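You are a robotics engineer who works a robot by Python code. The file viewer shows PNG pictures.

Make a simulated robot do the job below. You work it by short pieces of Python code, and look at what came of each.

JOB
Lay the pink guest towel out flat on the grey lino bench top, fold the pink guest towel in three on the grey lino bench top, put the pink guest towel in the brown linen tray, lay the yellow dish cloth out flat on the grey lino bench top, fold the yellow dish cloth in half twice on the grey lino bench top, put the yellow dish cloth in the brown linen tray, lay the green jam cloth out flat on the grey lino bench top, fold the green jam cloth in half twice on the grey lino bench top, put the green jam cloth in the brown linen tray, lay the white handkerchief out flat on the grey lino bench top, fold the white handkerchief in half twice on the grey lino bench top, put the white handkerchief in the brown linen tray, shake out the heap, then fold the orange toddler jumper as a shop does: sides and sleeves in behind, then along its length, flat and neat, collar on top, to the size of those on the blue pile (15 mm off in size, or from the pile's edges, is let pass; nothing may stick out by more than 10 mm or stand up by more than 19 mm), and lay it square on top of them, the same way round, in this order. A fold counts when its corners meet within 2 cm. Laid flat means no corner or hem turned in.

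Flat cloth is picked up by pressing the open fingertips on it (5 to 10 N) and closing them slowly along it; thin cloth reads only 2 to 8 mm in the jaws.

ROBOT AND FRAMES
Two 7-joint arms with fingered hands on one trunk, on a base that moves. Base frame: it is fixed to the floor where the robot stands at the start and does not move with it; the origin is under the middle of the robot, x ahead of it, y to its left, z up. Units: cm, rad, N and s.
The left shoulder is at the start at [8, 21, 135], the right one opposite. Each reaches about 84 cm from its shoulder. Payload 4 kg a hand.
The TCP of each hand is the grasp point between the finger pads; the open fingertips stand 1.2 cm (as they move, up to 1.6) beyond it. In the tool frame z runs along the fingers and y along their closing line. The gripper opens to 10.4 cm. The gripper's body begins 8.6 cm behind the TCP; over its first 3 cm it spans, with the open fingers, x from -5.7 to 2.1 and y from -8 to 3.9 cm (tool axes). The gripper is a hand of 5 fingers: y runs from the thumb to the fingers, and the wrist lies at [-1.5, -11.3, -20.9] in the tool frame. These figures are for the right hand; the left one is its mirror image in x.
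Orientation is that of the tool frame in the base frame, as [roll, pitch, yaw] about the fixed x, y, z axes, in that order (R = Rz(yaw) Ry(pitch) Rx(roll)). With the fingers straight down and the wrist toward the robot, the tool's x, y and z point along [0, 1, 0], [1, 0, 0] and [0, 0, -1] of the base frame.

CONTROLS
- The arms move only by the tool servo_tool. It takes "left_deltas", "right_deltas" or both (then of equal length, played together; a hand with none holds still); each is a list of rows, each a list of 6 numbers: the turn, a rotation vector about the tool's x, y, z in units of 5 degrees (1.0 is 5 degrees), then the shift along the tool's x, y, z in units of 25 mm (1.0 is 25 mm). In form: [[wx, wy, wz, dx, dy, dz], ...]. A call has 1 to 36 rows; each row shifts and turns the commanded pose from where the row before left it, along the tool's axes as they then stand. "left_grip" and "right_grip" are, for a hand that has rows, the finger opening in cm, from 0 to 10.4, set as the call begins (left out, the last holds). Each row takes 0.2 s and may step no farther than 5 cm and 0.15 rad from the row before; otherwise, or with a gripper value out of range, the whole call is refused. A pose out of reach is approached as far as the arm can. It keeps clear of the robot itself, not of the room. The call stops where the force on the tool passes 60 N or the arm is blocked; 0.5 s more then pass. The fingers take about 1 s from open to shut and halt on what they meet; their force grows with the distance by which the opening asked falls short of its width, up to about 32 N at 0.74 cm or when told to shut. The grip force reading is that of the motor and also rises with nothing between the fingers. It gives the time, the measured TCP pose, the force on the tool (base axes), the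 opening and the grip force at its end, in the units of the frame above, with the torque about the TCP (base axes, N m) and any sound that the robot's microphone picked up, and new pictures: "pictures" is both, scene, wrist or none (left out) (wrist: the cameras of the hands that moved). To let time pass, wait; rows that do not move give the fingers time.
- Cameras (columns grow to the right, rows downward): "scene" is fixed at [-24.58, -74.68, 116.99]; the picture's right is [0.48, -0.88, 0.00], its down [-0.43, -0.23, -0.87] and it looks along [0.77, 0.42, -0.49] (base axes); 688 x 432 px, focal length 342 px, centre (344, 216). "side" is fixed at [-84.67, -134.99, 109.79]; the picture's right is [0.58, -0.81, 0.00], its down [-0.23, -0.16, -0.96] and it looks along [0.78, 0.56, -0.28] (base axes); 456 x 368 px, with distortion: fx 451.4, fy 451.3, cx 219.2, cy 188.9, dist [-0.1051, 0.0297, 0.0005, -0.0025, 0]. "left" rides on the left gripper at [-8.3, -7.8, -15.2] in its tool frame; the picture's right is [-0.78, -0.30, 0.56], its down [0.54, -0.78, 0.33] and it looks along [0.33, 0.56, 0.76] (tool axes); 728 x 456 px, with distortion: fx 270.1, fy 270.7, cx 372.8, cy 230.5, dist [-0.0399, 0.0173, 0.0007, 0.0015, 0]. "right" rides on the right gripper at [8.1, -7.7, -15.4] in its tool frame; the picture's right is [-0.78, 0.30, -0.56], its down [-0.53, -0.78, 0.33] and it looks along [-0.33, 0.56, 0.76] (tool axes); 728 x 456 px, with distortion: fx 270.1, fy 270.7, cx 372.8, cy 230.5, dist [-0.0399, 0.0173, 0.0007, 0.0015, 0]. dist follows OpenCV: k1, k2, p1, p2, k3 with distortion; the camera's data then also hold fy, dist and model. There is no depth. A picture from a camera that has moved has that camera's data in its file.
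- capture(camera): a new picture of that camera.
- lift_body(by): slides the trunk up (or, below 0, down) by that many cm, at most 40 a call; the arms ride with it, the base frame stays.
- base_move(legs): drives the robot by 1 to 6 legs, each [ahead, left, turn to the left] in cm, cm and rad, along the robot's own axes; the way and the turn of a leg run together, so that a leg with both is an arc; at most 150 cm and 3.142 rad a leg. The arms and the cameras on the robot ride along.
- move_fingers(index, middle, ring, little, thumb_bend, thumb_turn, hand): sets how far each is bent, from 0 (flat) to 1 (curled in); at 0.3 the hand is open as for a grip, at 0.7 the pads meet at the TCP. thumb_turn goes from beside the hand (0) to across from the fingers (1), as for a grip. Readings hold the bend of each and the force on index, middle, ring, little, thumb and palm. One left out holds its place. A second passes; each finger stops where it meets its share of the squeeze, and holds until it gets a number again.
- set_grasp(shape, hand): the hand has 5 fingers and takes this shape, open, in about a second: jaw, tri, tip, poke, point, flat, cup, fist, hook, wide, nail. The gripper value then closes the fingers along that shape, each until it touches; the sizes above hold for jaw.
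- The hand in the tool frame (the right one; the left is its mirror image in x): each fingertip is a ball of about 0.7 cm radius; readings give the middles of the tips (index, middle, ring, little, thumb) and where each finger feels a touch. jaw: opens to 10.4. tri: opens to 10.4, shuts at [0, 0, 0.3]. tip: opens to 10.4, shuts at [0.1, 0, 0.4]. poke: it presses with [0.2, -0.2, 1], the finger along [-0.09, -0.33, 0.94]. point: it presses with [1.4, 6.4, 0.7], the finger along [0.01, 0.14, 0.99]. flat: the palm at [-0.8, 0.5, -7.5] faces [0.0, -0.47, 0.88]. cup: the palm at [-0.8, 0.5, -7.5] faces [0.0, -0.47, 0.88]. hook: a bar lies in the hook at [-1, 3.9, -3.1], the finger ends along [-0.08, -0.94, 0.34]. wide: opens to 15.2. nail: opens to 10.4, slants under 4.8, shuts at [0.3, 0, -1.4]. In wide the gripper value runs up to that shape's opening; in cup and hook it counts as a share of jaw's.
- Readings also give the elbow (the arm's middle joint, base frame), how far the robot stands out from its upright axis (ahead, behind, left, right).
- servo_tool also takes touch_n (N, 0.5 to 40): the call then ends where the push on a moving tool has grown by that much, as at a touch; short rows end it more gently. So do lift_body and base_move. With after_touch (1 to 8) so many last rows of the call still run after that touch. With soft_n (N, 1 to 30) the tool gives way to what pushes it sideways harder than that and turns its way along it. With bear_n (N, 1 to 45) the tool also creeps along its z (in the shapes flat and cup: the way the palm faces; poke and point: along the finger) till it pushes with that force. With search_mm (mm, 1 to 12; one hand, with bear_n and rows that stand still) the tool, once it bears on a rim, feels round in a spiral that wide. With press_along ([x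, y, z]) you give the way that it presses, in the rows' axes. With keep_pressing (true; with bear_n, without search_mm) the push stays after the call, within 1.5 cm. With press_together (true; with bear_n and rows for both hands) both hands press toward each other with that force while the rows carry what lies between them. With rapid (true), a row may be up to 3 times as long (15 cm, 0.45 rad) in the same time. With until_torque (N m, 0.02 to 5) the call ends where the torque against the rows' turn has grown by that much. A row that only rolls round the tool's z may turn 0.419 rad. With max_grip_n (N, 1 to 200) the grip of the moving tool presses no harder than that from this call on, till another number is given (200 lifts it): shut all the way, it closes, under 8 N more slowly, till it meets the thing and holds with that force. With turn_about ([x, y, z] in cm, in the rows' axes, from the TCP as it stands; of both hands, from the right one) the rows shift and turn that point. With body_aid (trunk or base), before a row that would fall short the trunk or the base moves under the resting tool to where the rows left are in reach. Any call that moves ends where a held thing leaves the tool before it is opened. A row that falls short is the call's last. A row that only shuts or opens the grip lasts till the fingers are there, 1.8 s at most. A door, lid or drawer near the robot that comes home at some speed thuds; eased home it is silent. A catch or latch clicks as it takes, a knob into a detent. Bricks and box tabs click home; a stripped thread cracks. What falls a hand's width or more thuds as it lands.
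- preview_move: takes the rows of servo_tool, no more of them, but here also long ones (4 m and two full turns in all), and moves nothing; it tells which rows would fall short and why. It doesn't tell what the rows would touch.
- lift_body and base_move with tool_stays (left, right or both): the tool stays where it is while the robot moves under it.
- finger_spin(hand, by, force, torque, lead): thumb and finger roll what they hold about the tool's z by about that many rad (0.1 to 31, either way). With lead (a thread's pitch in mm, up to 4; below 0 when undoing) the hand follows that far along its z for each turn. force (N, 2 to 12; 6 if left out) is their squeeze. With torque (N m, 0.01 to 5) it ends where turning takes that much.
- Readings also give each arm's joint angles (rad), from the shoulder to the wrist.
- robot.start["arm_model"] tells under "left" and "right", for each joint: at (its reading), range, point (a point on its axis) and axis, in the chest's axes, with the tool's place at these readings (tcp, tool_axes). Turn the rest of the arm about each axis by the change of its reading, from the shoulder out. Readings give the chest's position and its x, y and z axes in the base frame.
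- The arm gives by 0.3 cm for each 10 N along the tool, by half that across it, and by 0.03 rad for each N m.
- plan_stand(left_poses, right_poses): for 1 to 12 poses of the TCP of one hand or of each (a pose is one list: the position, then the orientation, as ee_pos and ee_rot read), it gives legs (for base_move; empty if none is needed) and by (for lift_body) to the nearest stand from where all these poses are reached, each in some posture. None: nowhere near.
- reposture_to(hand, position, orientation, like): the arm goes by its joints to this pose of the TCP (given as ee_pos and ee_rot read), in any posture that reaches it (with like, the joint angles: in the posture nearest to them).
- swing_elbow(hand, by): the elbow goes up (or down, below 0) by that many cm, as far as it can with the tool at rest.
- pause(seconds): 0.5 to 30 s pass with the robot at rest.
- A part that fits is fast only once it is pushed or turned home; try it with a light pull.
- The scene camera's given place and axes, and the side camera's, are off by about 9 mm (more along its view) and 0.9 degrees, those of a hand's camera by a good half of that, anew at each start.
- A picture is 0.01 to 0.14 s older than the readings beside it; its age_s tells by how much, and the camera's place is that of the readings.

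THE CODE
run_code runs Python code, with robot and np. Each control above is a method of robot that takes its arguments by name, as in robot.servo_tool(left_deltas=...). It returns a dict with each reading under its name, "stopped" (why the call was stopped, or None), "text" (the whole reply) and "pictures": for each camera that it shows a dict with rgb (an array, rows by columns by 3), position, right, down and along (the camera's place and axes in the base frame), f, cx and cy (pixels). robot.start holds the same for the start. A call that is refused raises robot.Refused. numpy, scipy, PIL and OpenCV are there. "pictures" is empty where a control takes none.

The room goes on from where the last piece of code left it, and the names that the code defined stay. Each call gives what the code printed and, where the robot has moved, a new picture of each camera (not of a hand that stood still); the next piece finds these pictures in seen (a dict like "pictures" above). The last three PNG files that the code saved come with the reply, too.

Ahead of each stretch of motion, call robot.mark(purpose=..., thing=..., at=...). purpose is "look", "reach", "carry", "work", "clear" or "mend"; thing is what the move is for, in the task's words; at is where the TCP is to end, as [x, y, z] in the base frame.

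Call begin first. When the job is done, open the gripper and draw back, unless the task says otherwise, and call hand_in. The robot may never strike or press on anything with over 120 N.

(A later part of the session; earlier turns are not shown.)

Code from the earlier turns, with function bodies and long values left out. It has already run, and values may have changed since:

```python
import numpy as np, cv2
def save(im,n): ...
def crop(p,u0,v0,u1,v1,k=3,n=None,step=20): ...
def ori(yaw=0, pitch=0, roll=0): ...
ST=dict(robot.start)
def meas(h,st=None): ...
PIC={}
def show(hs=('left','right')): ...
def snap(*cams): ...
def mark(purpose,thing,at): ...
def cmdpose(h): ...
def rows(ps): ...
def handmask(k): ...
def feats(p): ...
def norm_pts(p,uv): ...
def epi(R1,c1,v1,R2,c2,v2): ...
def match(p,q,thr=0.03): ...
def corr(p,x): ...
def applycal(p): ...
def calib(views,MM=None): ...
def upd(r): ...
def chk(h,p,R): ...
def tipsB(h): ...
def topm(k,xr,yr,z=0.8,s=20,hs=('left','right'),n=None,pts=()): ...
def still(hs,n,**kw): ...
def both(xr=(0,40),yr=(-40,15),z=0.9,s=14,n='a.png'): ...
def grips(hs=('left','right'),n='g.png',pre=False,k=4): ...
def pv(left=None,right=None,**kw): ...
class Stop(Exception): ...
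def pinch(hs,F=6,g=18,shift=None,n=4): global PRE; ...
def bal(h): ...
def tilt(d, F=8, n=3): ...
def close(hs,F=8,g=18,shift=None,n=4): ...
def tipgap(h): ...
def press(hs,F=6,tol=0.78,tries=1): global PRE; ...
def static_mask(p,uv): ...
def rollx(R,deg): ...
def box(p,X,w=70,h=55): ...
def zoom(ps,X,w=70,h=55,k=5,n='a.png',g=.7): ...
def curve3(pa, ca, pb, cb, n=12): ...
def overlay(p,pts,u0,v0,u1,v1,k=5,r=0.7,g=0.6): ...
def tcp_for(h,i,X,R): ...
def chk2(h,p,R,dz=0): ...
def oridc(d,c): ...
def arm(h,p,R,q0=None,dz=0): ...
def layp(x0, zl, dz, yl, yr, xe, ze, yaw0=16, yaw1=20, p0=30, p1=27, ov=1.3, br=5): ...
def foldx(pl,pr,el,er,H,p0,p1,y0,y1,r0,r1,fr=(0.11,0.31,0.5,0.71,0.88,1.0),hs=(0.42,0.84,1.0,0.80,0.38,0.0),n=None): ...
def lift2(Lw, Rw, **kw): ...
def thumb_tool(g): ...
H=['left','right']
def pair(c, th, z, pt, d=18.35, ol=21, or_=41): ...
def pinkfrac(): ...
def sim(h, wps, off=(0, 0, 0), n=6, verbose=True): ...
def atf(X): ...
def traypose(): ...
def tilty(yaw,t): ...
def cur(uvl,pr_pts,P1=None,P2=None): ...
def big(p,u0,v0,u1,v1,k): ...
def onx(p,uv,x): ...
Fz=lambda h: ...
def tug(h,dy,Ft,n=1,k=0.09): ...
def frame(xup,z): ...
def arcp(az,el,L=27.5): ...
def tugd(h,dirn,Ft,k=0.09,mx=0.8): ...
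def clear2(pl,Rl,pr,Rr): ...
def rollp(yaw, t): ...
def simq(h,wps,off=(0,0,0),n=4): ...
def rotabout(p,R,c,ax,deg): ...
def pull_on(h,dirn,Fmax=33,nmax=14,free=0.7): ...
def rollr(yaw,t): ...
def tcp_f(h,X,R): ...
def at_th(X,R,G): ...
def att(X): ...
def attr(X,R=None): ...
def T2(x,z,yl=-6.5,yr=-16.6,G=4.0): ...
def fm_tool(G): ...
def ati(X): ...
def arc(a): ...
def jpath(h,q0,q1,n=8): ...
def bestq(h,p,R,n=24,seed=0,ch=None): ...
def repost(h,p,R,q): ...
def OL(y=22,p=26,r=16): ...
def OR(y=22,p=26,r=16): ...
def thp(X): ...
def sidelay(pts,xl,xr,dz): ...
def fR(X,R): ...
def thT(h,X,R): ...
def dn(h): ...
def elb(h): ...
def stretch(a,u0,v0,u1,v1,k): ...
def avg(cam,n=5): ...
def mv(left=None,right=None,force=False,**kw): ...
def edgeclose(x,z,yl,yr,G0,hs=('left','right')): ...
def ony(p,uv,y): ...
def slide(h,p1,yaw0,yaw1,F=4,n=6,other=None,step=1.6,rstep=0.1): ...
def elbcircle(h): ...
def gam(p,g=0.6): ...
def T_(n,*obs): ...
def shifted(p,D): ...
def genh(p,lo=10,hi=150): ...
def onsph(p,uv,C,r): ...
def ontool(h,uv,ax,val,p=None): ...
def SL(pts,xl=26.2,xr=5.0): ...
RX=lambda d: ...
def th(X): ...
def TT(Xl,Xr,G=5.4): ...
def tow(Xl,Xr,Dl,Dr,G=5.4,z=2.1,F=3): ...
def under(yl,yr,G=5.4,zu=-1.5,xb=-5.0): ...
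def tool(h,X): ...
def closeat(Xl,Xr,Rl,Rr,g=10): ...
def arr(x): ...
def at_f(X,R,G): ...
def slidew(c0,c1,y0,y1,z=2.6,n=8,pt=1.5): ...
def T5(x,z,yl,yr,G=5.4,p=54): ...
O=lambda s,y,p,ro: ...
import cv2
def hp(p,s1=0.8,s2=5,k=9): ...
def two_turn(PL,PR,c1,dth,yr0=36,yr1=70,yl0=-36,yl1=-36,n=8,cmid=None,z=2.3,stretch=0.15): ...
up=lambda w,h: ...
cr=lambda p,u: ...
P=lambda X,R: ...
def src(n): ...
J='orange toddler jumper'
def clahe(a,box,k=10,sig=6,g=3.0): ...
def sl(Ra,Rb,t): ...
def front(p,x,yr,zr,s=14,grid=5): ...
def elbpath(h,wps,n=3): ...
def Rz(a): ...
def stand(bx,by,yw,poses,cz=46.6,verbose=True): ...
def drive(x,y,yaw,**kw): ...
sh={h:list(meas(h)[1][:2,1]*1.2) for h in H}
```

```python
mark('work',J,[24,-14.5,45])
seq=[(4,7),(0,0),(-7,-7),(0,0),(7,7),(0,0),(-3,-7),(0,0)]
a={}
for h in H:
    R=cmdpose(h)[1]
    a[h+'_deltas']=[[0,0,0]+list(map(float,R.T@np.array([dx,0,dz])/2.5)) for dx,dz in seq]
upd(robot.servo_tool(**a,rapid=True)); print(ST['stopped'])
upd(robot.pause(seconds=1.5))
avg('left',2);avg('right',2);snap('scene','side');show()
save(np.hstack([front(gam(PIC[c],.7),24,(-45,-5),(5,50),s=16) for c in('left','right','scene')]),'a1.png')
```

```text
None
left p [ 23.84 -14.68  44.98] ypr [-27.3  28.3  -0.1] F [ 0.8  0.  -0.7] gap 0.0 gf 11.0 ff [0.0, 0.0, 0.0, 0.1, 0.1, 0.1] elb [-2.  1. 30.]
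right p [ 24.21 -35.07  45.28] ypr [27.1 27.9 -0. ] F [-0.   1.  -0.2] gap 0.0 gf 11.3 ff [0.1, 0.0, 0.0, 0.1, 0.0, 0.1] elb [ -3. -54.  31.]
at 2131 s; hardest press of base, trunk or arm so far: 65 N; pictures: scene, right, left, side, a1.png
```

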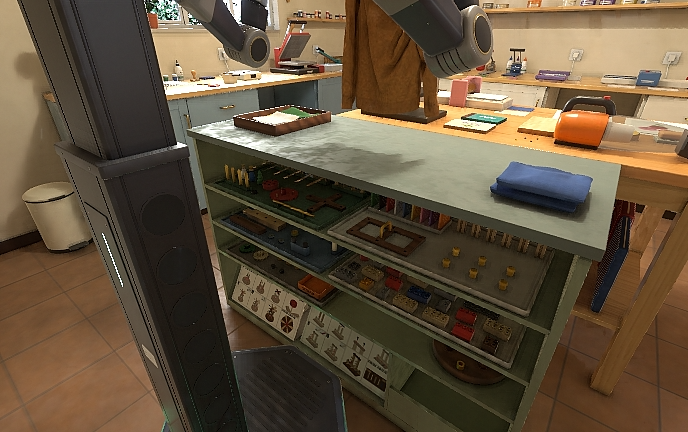

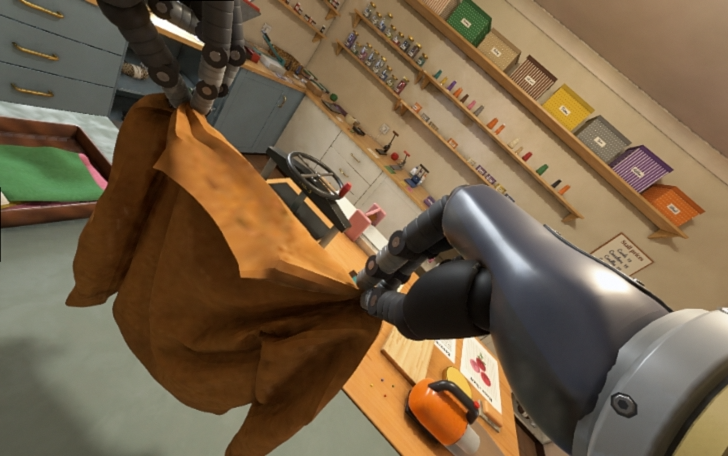

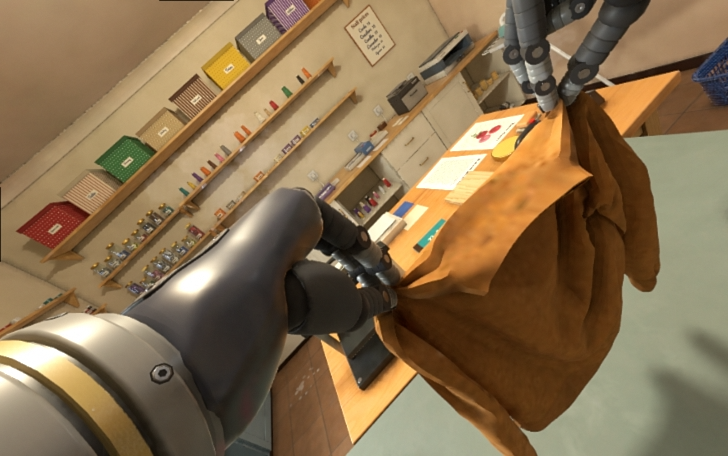

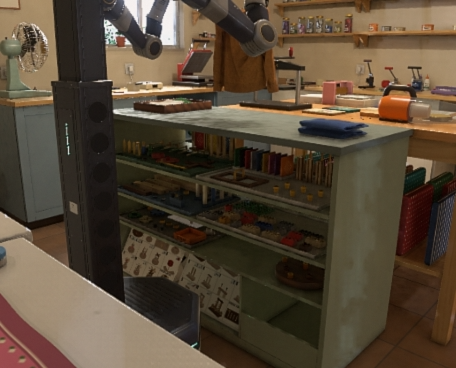

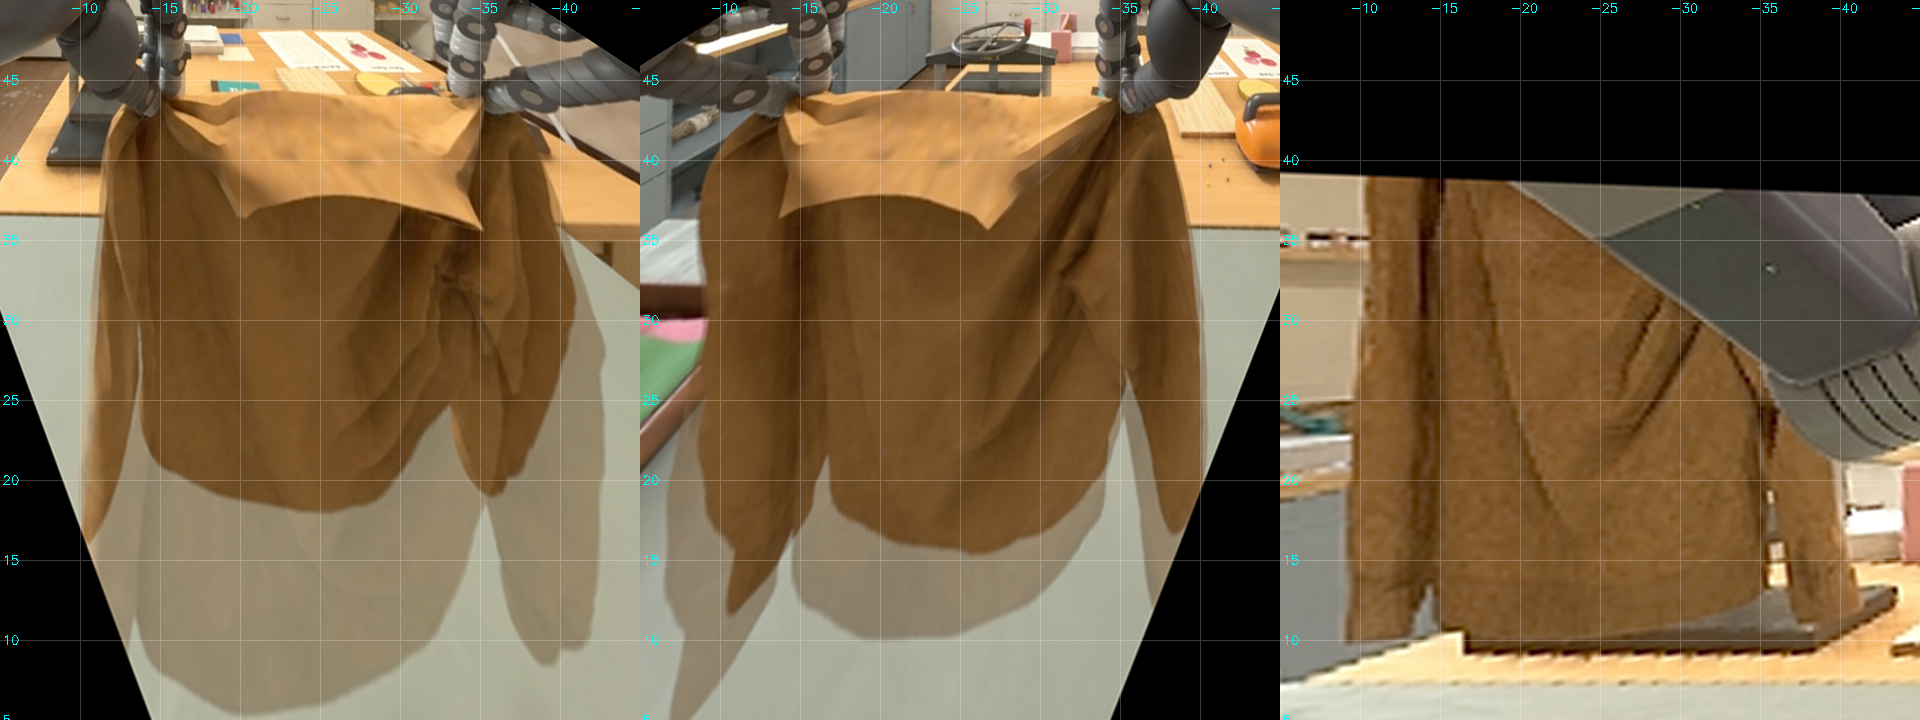

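```python
yc=-24.9
def LR(x,z,hw,yw,p,ro=0): return (np.array([x,yc+hw,z]),ori(-yw,p,-ro)),(np.array([x,yc-hw,z]),ori(yw,p,ro))
path=[LR(36,39,10.3,27,36),LR(35,33,10.3,27,36),LR(24,22,10.3,27,32),LR(11,11.5,10.3,28,27),LR(-0.3,3.4,10.3,30,22)]
Wl=[a for a,b in path];Wr=[b for a,b in path]
print(pv(Wl,Wr)); print(elbpath('left',Wl).round(0)[2::3],elbpath('right',Wr).round(0)[2::3])
```

```text
True
[[ 31.  25. -18.]
 [ 28.  25. -22.]
 [ 16.  24. -29.]
 [  0.  20. -29.]
 [-10.  18. -24.]] [[ 31. -28. -17.]
 [ 28. -27. -21.]
 [ 16. -25. -29.]
 [  1. -18. -29.]
 [-10. -15. -24.]]
at 2134 s; hardest press of base, trunk or arm so far: 65 N; pictures: scene, side
```

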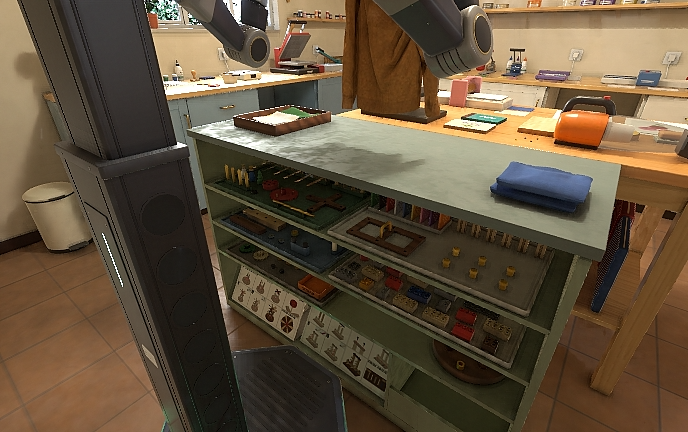

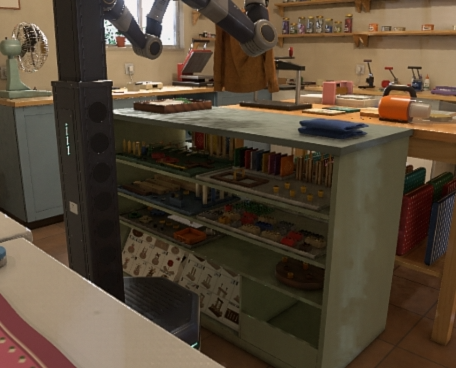

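```python
path=[LR(37,41,10.3,27,36),LR(38.5,34.5,10.3,27,36),LR(29,24,10.3,27,33),LR(17.5,14,10.3,28,28),LR(8.5,6.5,10.3,30,24)]
mark('work',J,[0,-14.6,3.5])
mv(left=[a for a,b in path],right=[b for a,b in path],step=3.0)
drive(-43.4,-24.7,0)
avg('left',2);avg('right',2);snap('scene');show()
both((-8,42),(-52,2),z=1.0,s=18,n='a1.png')
```

```text
base None [-43.4 -24.7  46.5] 0.0
left p [  0.38 -14.35   6.42] ypr [-29.6  24.2   0. ] F [ 0.3 -0.7 -0.2] gap 0.0 gf 11.0 ff [0.0, 0.0, 0.1, 0.0, 0.0, 0.1] elb [-45.  -6.  18.]
right p [  0.33 -35.25   6.26] ypr [29.8 24.3 -0.1] F [-0.   0.3  0.6] gap 0.0 gf 11.2 ff [0.0, 0.0, 0.0, 0.0, 0.1, 0.0] elb [-45. -41.  18.]
at 2141 s; hardest press of base, trunk or arm so far: 65 N; pictures: scene, right, left, side, a1.png
```

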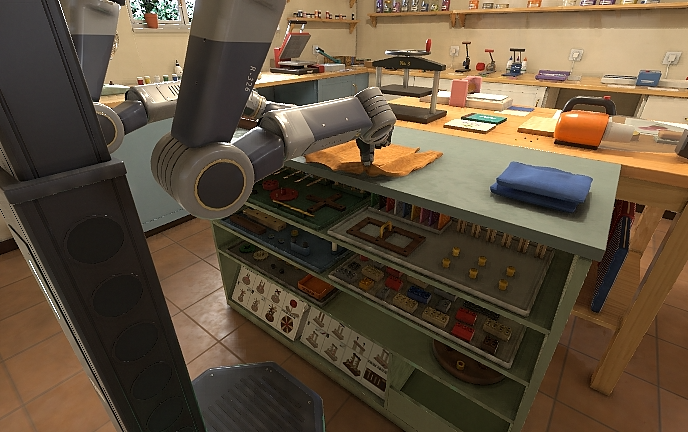

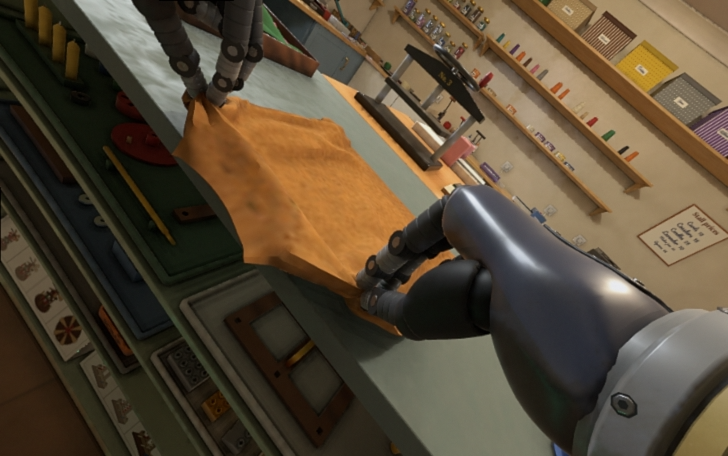

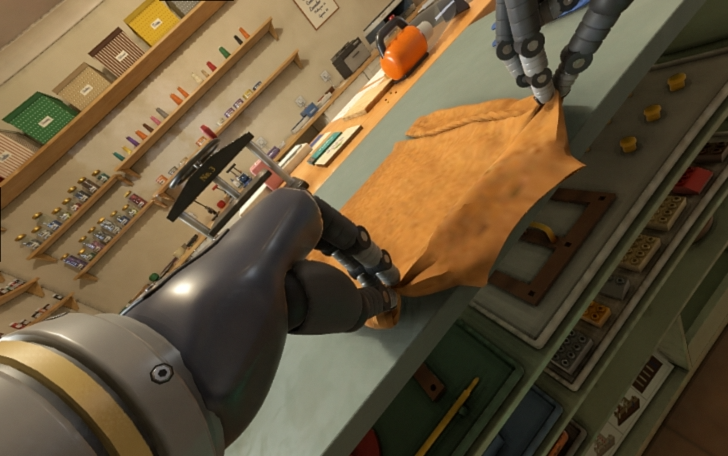

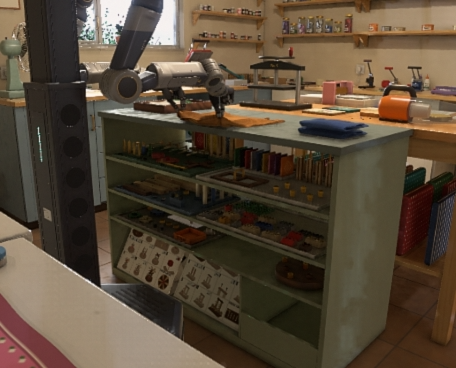

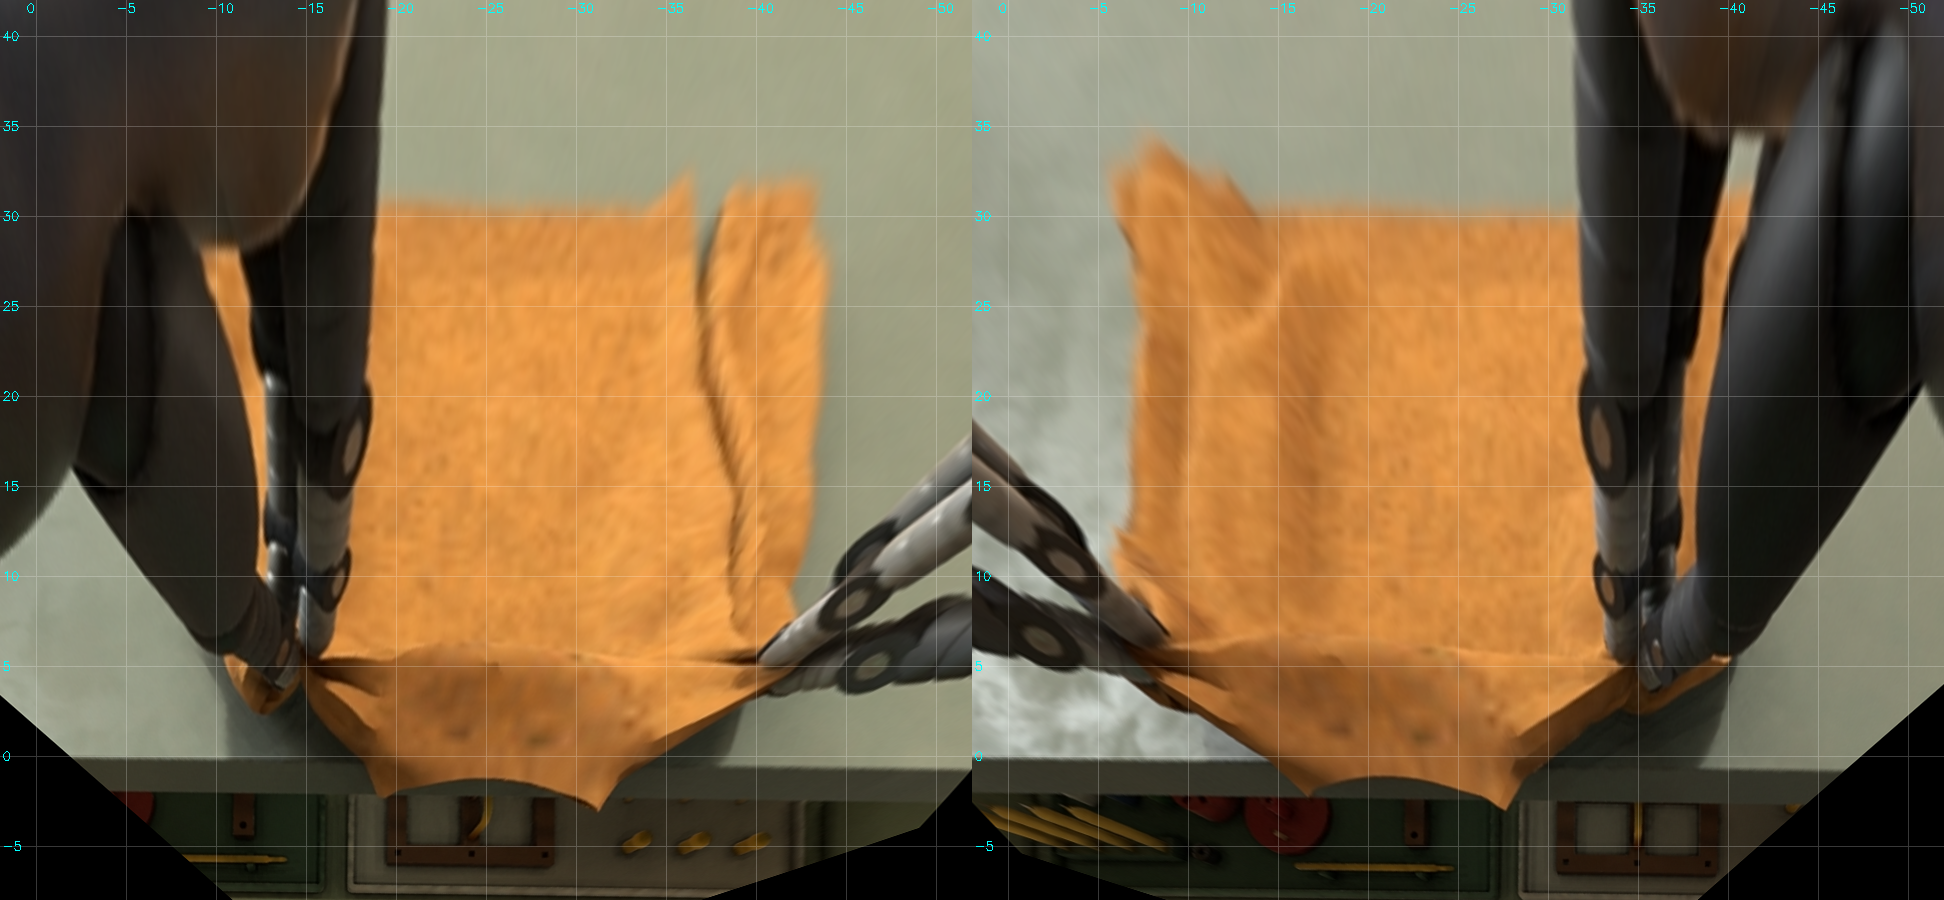

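```python
a,b=LR(-0.4,3.2,10.6,30,22); mv(left=[a],right=[b],step=1.5)
mark('clear',J,[8,-12,19])
a1,b1=LR(-1.2,3.8,10.7,30,22); a2,b2=LR(-1.5,8,10.8,31,20); a3,b3=LR(6,19,12,35,12)
r=mv(left=[a1],right=[b1],lg=4.5,rg=4.5,step=0.6,hold=1)
r=lift2([a2,a3],[b2,b3],step=3)
avg('left',3);avg('right',3);snap('scene');show()
both((-8,42),(-52,2),z=1.0,s=18,n='a1.png')
```

```text
left p [  6.04 -13.08  19.15] ypr [-35.   11.7   0.1] F [ 0.1 -0.1 -0.6] gap 4.49 gf 0.1 ff [0.1, 0.1, 0.0, 0.0, 0.1, 0.0] elb [-28.  -1.  17.]
right p [  5.95 -36.94  19.  ] ypr [35.4 11.8  0.1] F [0.6 1.1 0. ] gap 4.42 gf 0.0 ff [0.1, 0.0, 0.0, 0.1, 0.1, 0.1] elb [-29. -49.  17.]
at 2146 s; hardest press of base, trunk or arm so far: 65 N; pictures: scene, right, left, side, a1.png
```

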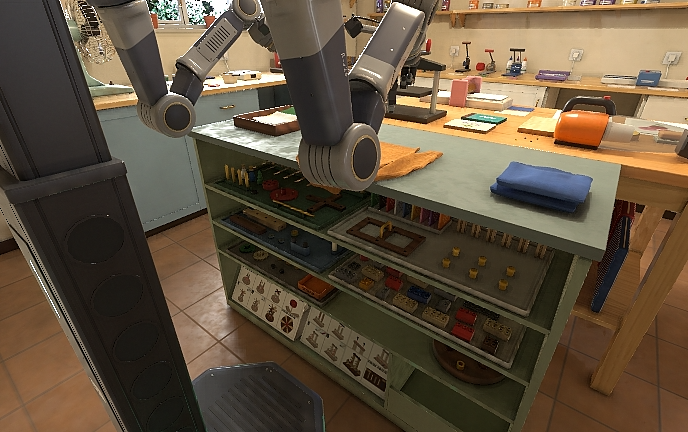

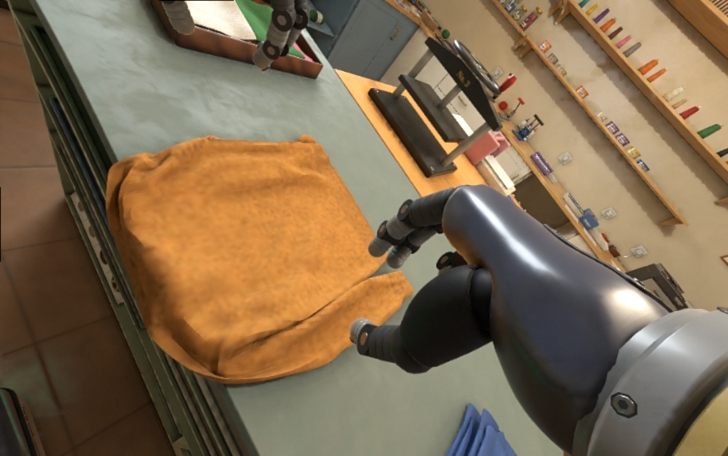

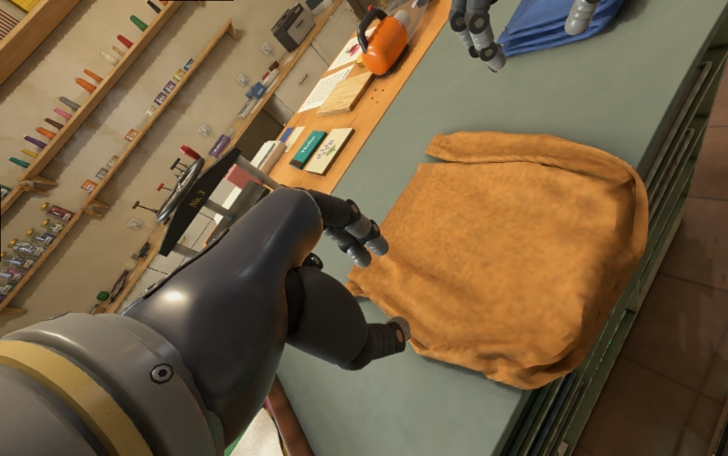

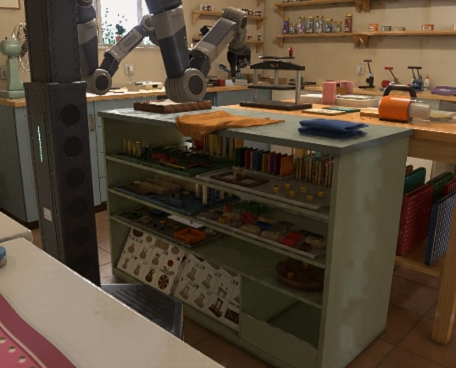

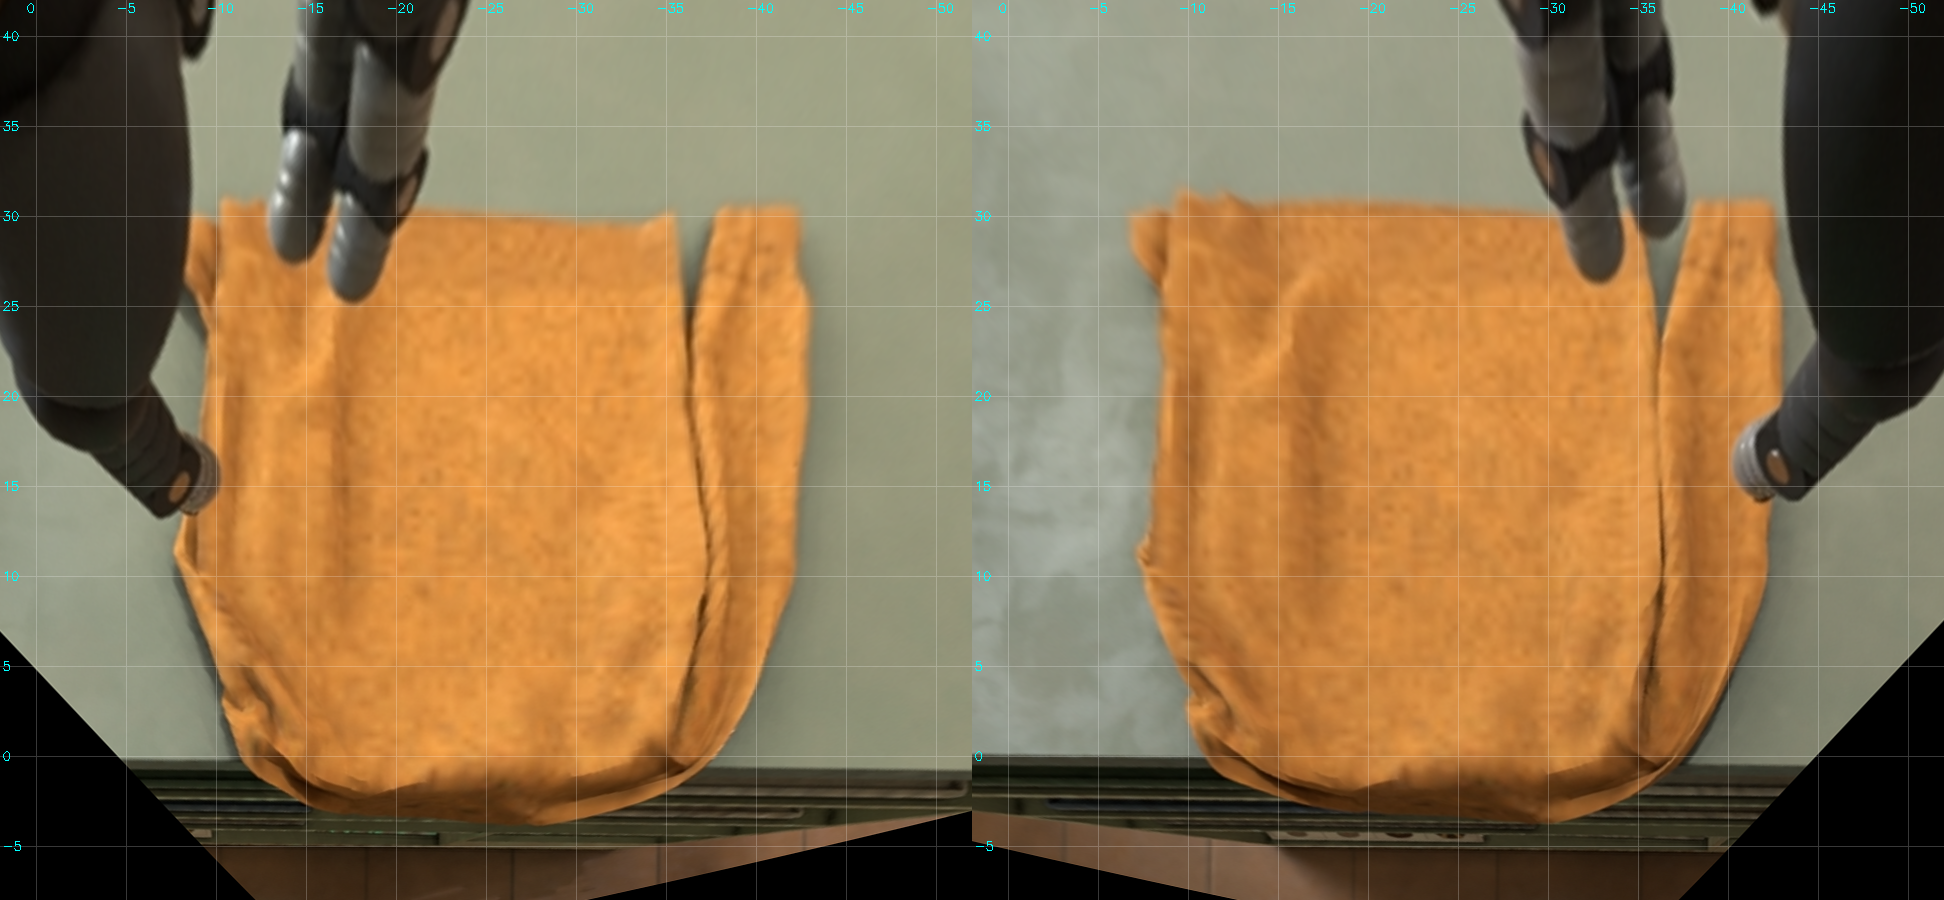

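```python
J_L5,J_R5=PIC['left'],PIC['right']
mark('reach',J,[28,-7,9])
drive(-34,-24,0)
mv(left=[([26,-6,11],ori(-25,5,-3))],right=[([26,-41,11],ori(25,5,3))],lg=4,rg=4)
avg('left',3);avg('right',3);snap('scene');show()
both((10,40),(-48,0),z=1.0,s=20,n='a1.png')
```

```text
base None [-33.6 -23.9  46.5] -0.1
left p [25.68 -5.87 11.  ] ypr [-25.3   5.4  -3.2] F [ 0.3 -0.6  1.1] gap 3.99 gf 0.0 ff [0.0, 0.1, 0.0, 0.0, 0.0, 0.0] elb [-13.   1.  19.]
right p [ 25.82 -40.88  11.12] ypr [25.2  5.3  3.3] F [-0.3 -0.2  0.4] gap 4.0 gf 0.0 ff [0.1, 0.0, 0.0, 0.0, 0.0, 0.1] elb [-13. -50.  20.]
at 2149 s; hardest press of base, trunk or arm so far: 65 N; pictures: scene, right, left, side, a1.png
```

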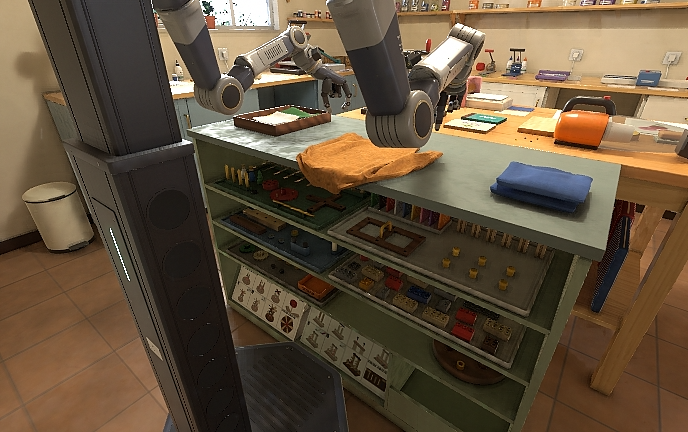

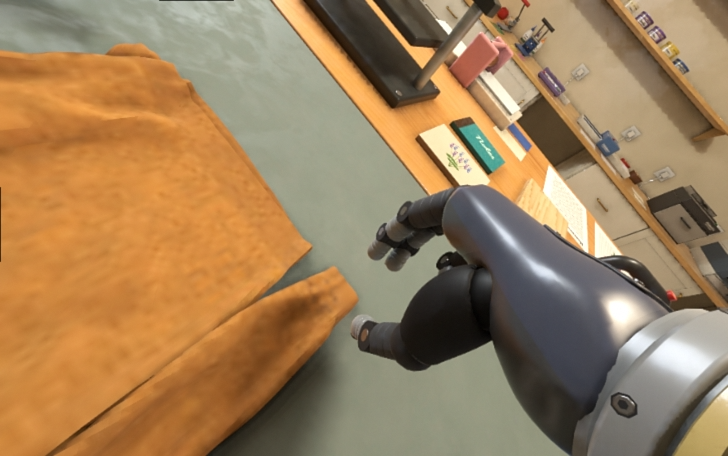

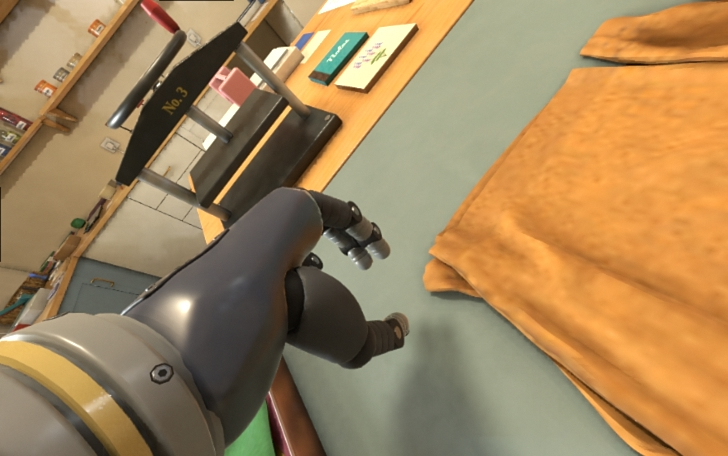

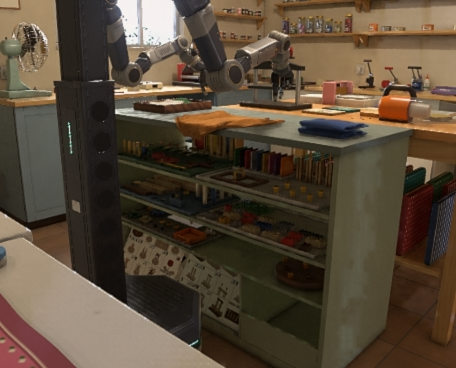

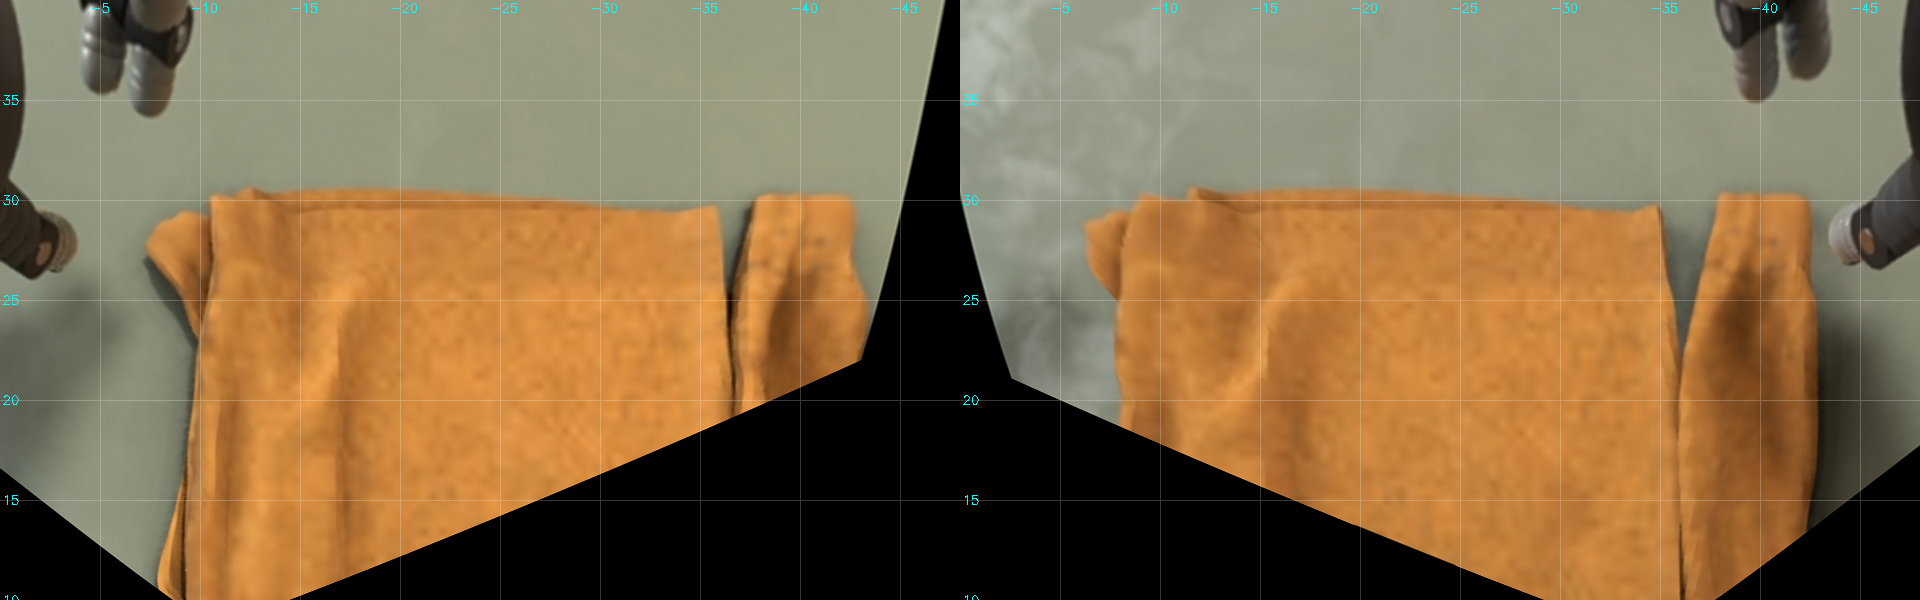

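```python
pl,pr=PIC['left'],PIC['right']
T_('hemB',(pl,(571,69)),(pr,(311,247.5)))
T_('hemA',(pl,(429,252)),(pr,(159,58)))
T_('cuffB1',(pl,(580,52)),(pr,(335,267)))
RA,RB_=ori(4,0.5,-3),ori(8,0.5,3)
mv(left=[([28.2,-7.8,5],RA),([28.3,-8.0,2.7],RA)],right=[([29.2,-40.1,5],RB_),([29.3,-40.1,2.7],RB_)],step=2.5)
press(H,F=4)
for h in H: print(tipsB(h).round(1)[[0,1,4]].tolist())
def zz(k=3.5,box=(250,160,500,400),n='a1.png',hs=H):
    save(np.hstack([cv2.resize(gam(PIC[h],.8)['rgb'][box[1]:box[3],box[0]:box[2]],None,fx=k,fy=k,interpolation=cv2.INTER_CUBIC) for h in hs]),n)
zz()
```

```text
hemB [ 29.3 -35.    1.6] [0.13, 0.13]
hemA [ 28.6 -10.4   2.9] [0.3, 0.3]
cuffB1 [ 30.3 -38.2   0.9] [0.05, 0.05]
bal {'left': (4.0, -0.88, 0.04), 'right': (3.7, -1.81, 0.18)}
bal {'left': (3.8, -1.29, -0.01), 'right': (2.6, -0.87, -0.44)}
left pressed [28.61 -8.07  2.33] [4.3, 0.4, -2.7]
right pressed [ 29.55 -40.26   2.36] [8.0, -0.5, 2.7]
[[31.4, -8.8, 2.0], [31.3, -7.0, 1.8], [25.9, -8.3, 2.0]]
[[32.1, -39.0, 1.9], [32.3, -40.8, 1.9], [26.8, -40.6, 2.1]]
at 2153 s; hardest press of base, trunk or arm so far: 65 N; pictures: scene, right, left, side, a1.png
```

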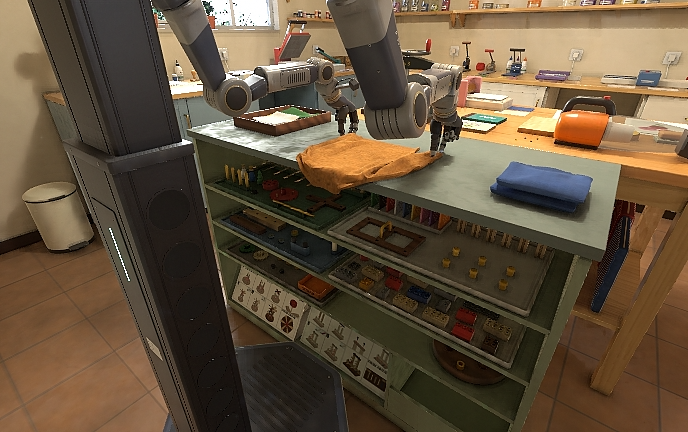

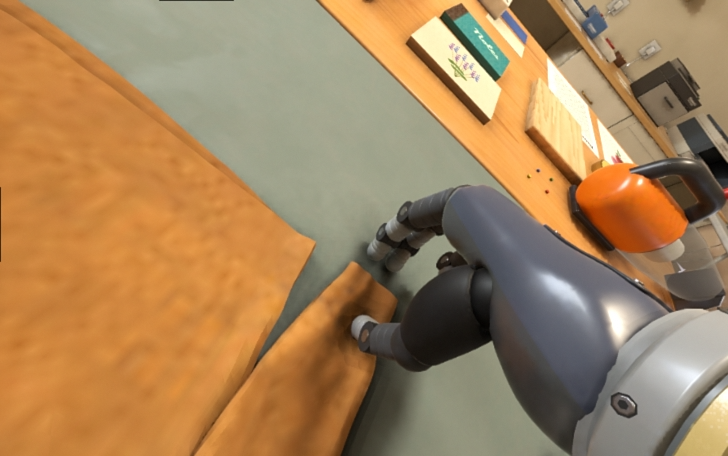

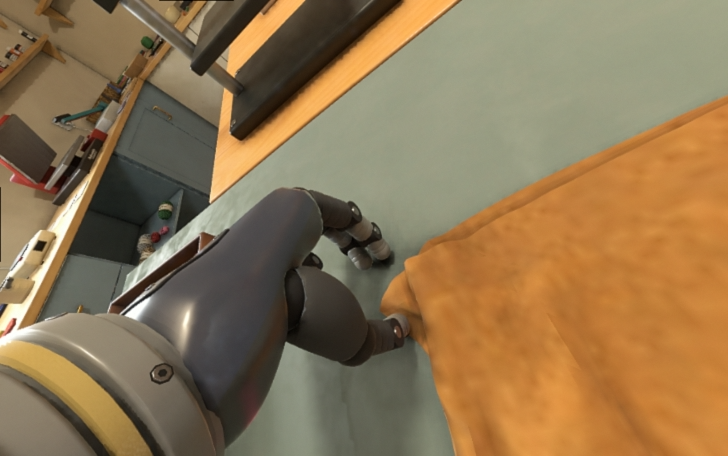

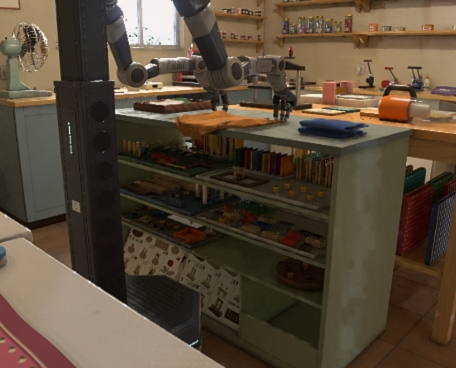

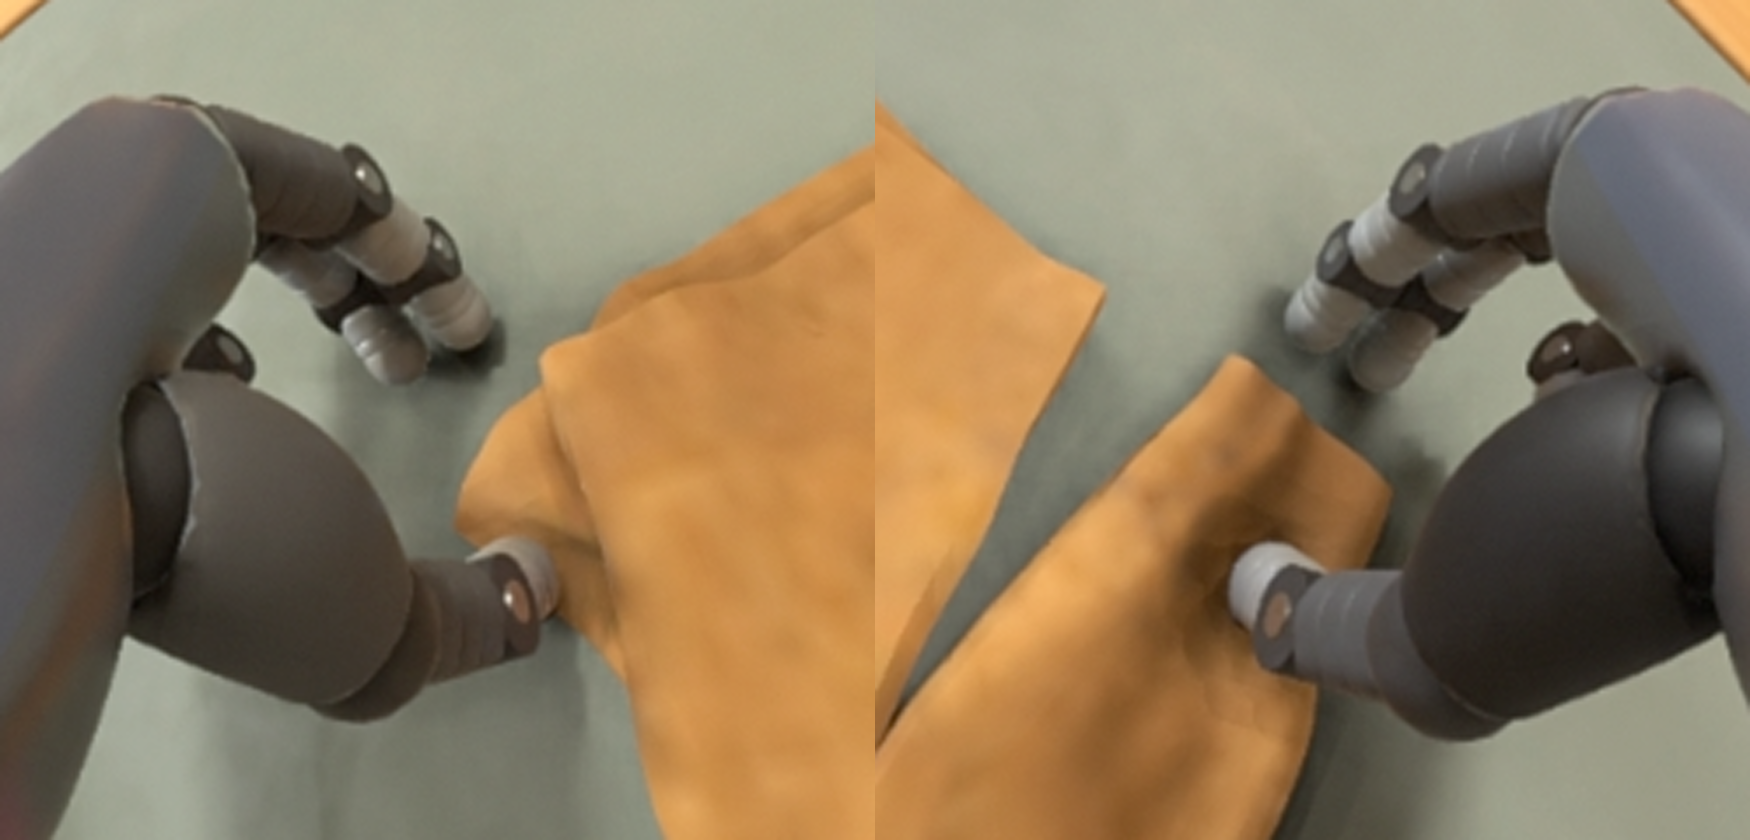

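```python
close(H,F=3.5,g=11,shift={'left':[-1.0,0.0],'right':[-1.4,-0.2]},n=5)
still(H,2,max_grip_n=11); show(); print({h:tipgap(h) for h in H})
snap('left','right'); zz()
```

```text
left mid ([1.81, 1.83], (2.4, -0.63, 0.84)) dt 1.6 now [27.48 -8.17  2.41] tipgap [1.0, 0.79] gap 0.0 F [0.4, 0.2, 2.6]
right mid ([1.45, 1.88], (5.7, -1.49, -0.04)) dt 1.6 now [ 28.02 -40.44   2.37] tipgap [0.95, 1.02] gap 0.0 F [-0.9, 0.1, 5.3]
left p [27.48 -8.16  2.41] ypr [ 4.3  0.7 -2.6] F [-1.2 -0.4  3.6] gap 0.0 gf 10.7 ff [0.0, 0.0, 0.1, 0.0, 0.1, 0.0] elb [-14.  -2.  19.]
right p [ 28.02 -40.44   2.37] ypr [ 7.8 -0.6  2.9] F [-2.2  0.4  5.8] gap 0.0 gf 11.0 ff [0.0, 0.0, 0.1, 0.0, 0.0, 0.1] elb [-12. -48.  20.]
{'left': [1.18, 0.98], 'right': [0.95, 1.02]}
at 2157 s; hardest press of base, trunk or arm so far: 65 N; pictures: scene, right, left, side, a1.png
```

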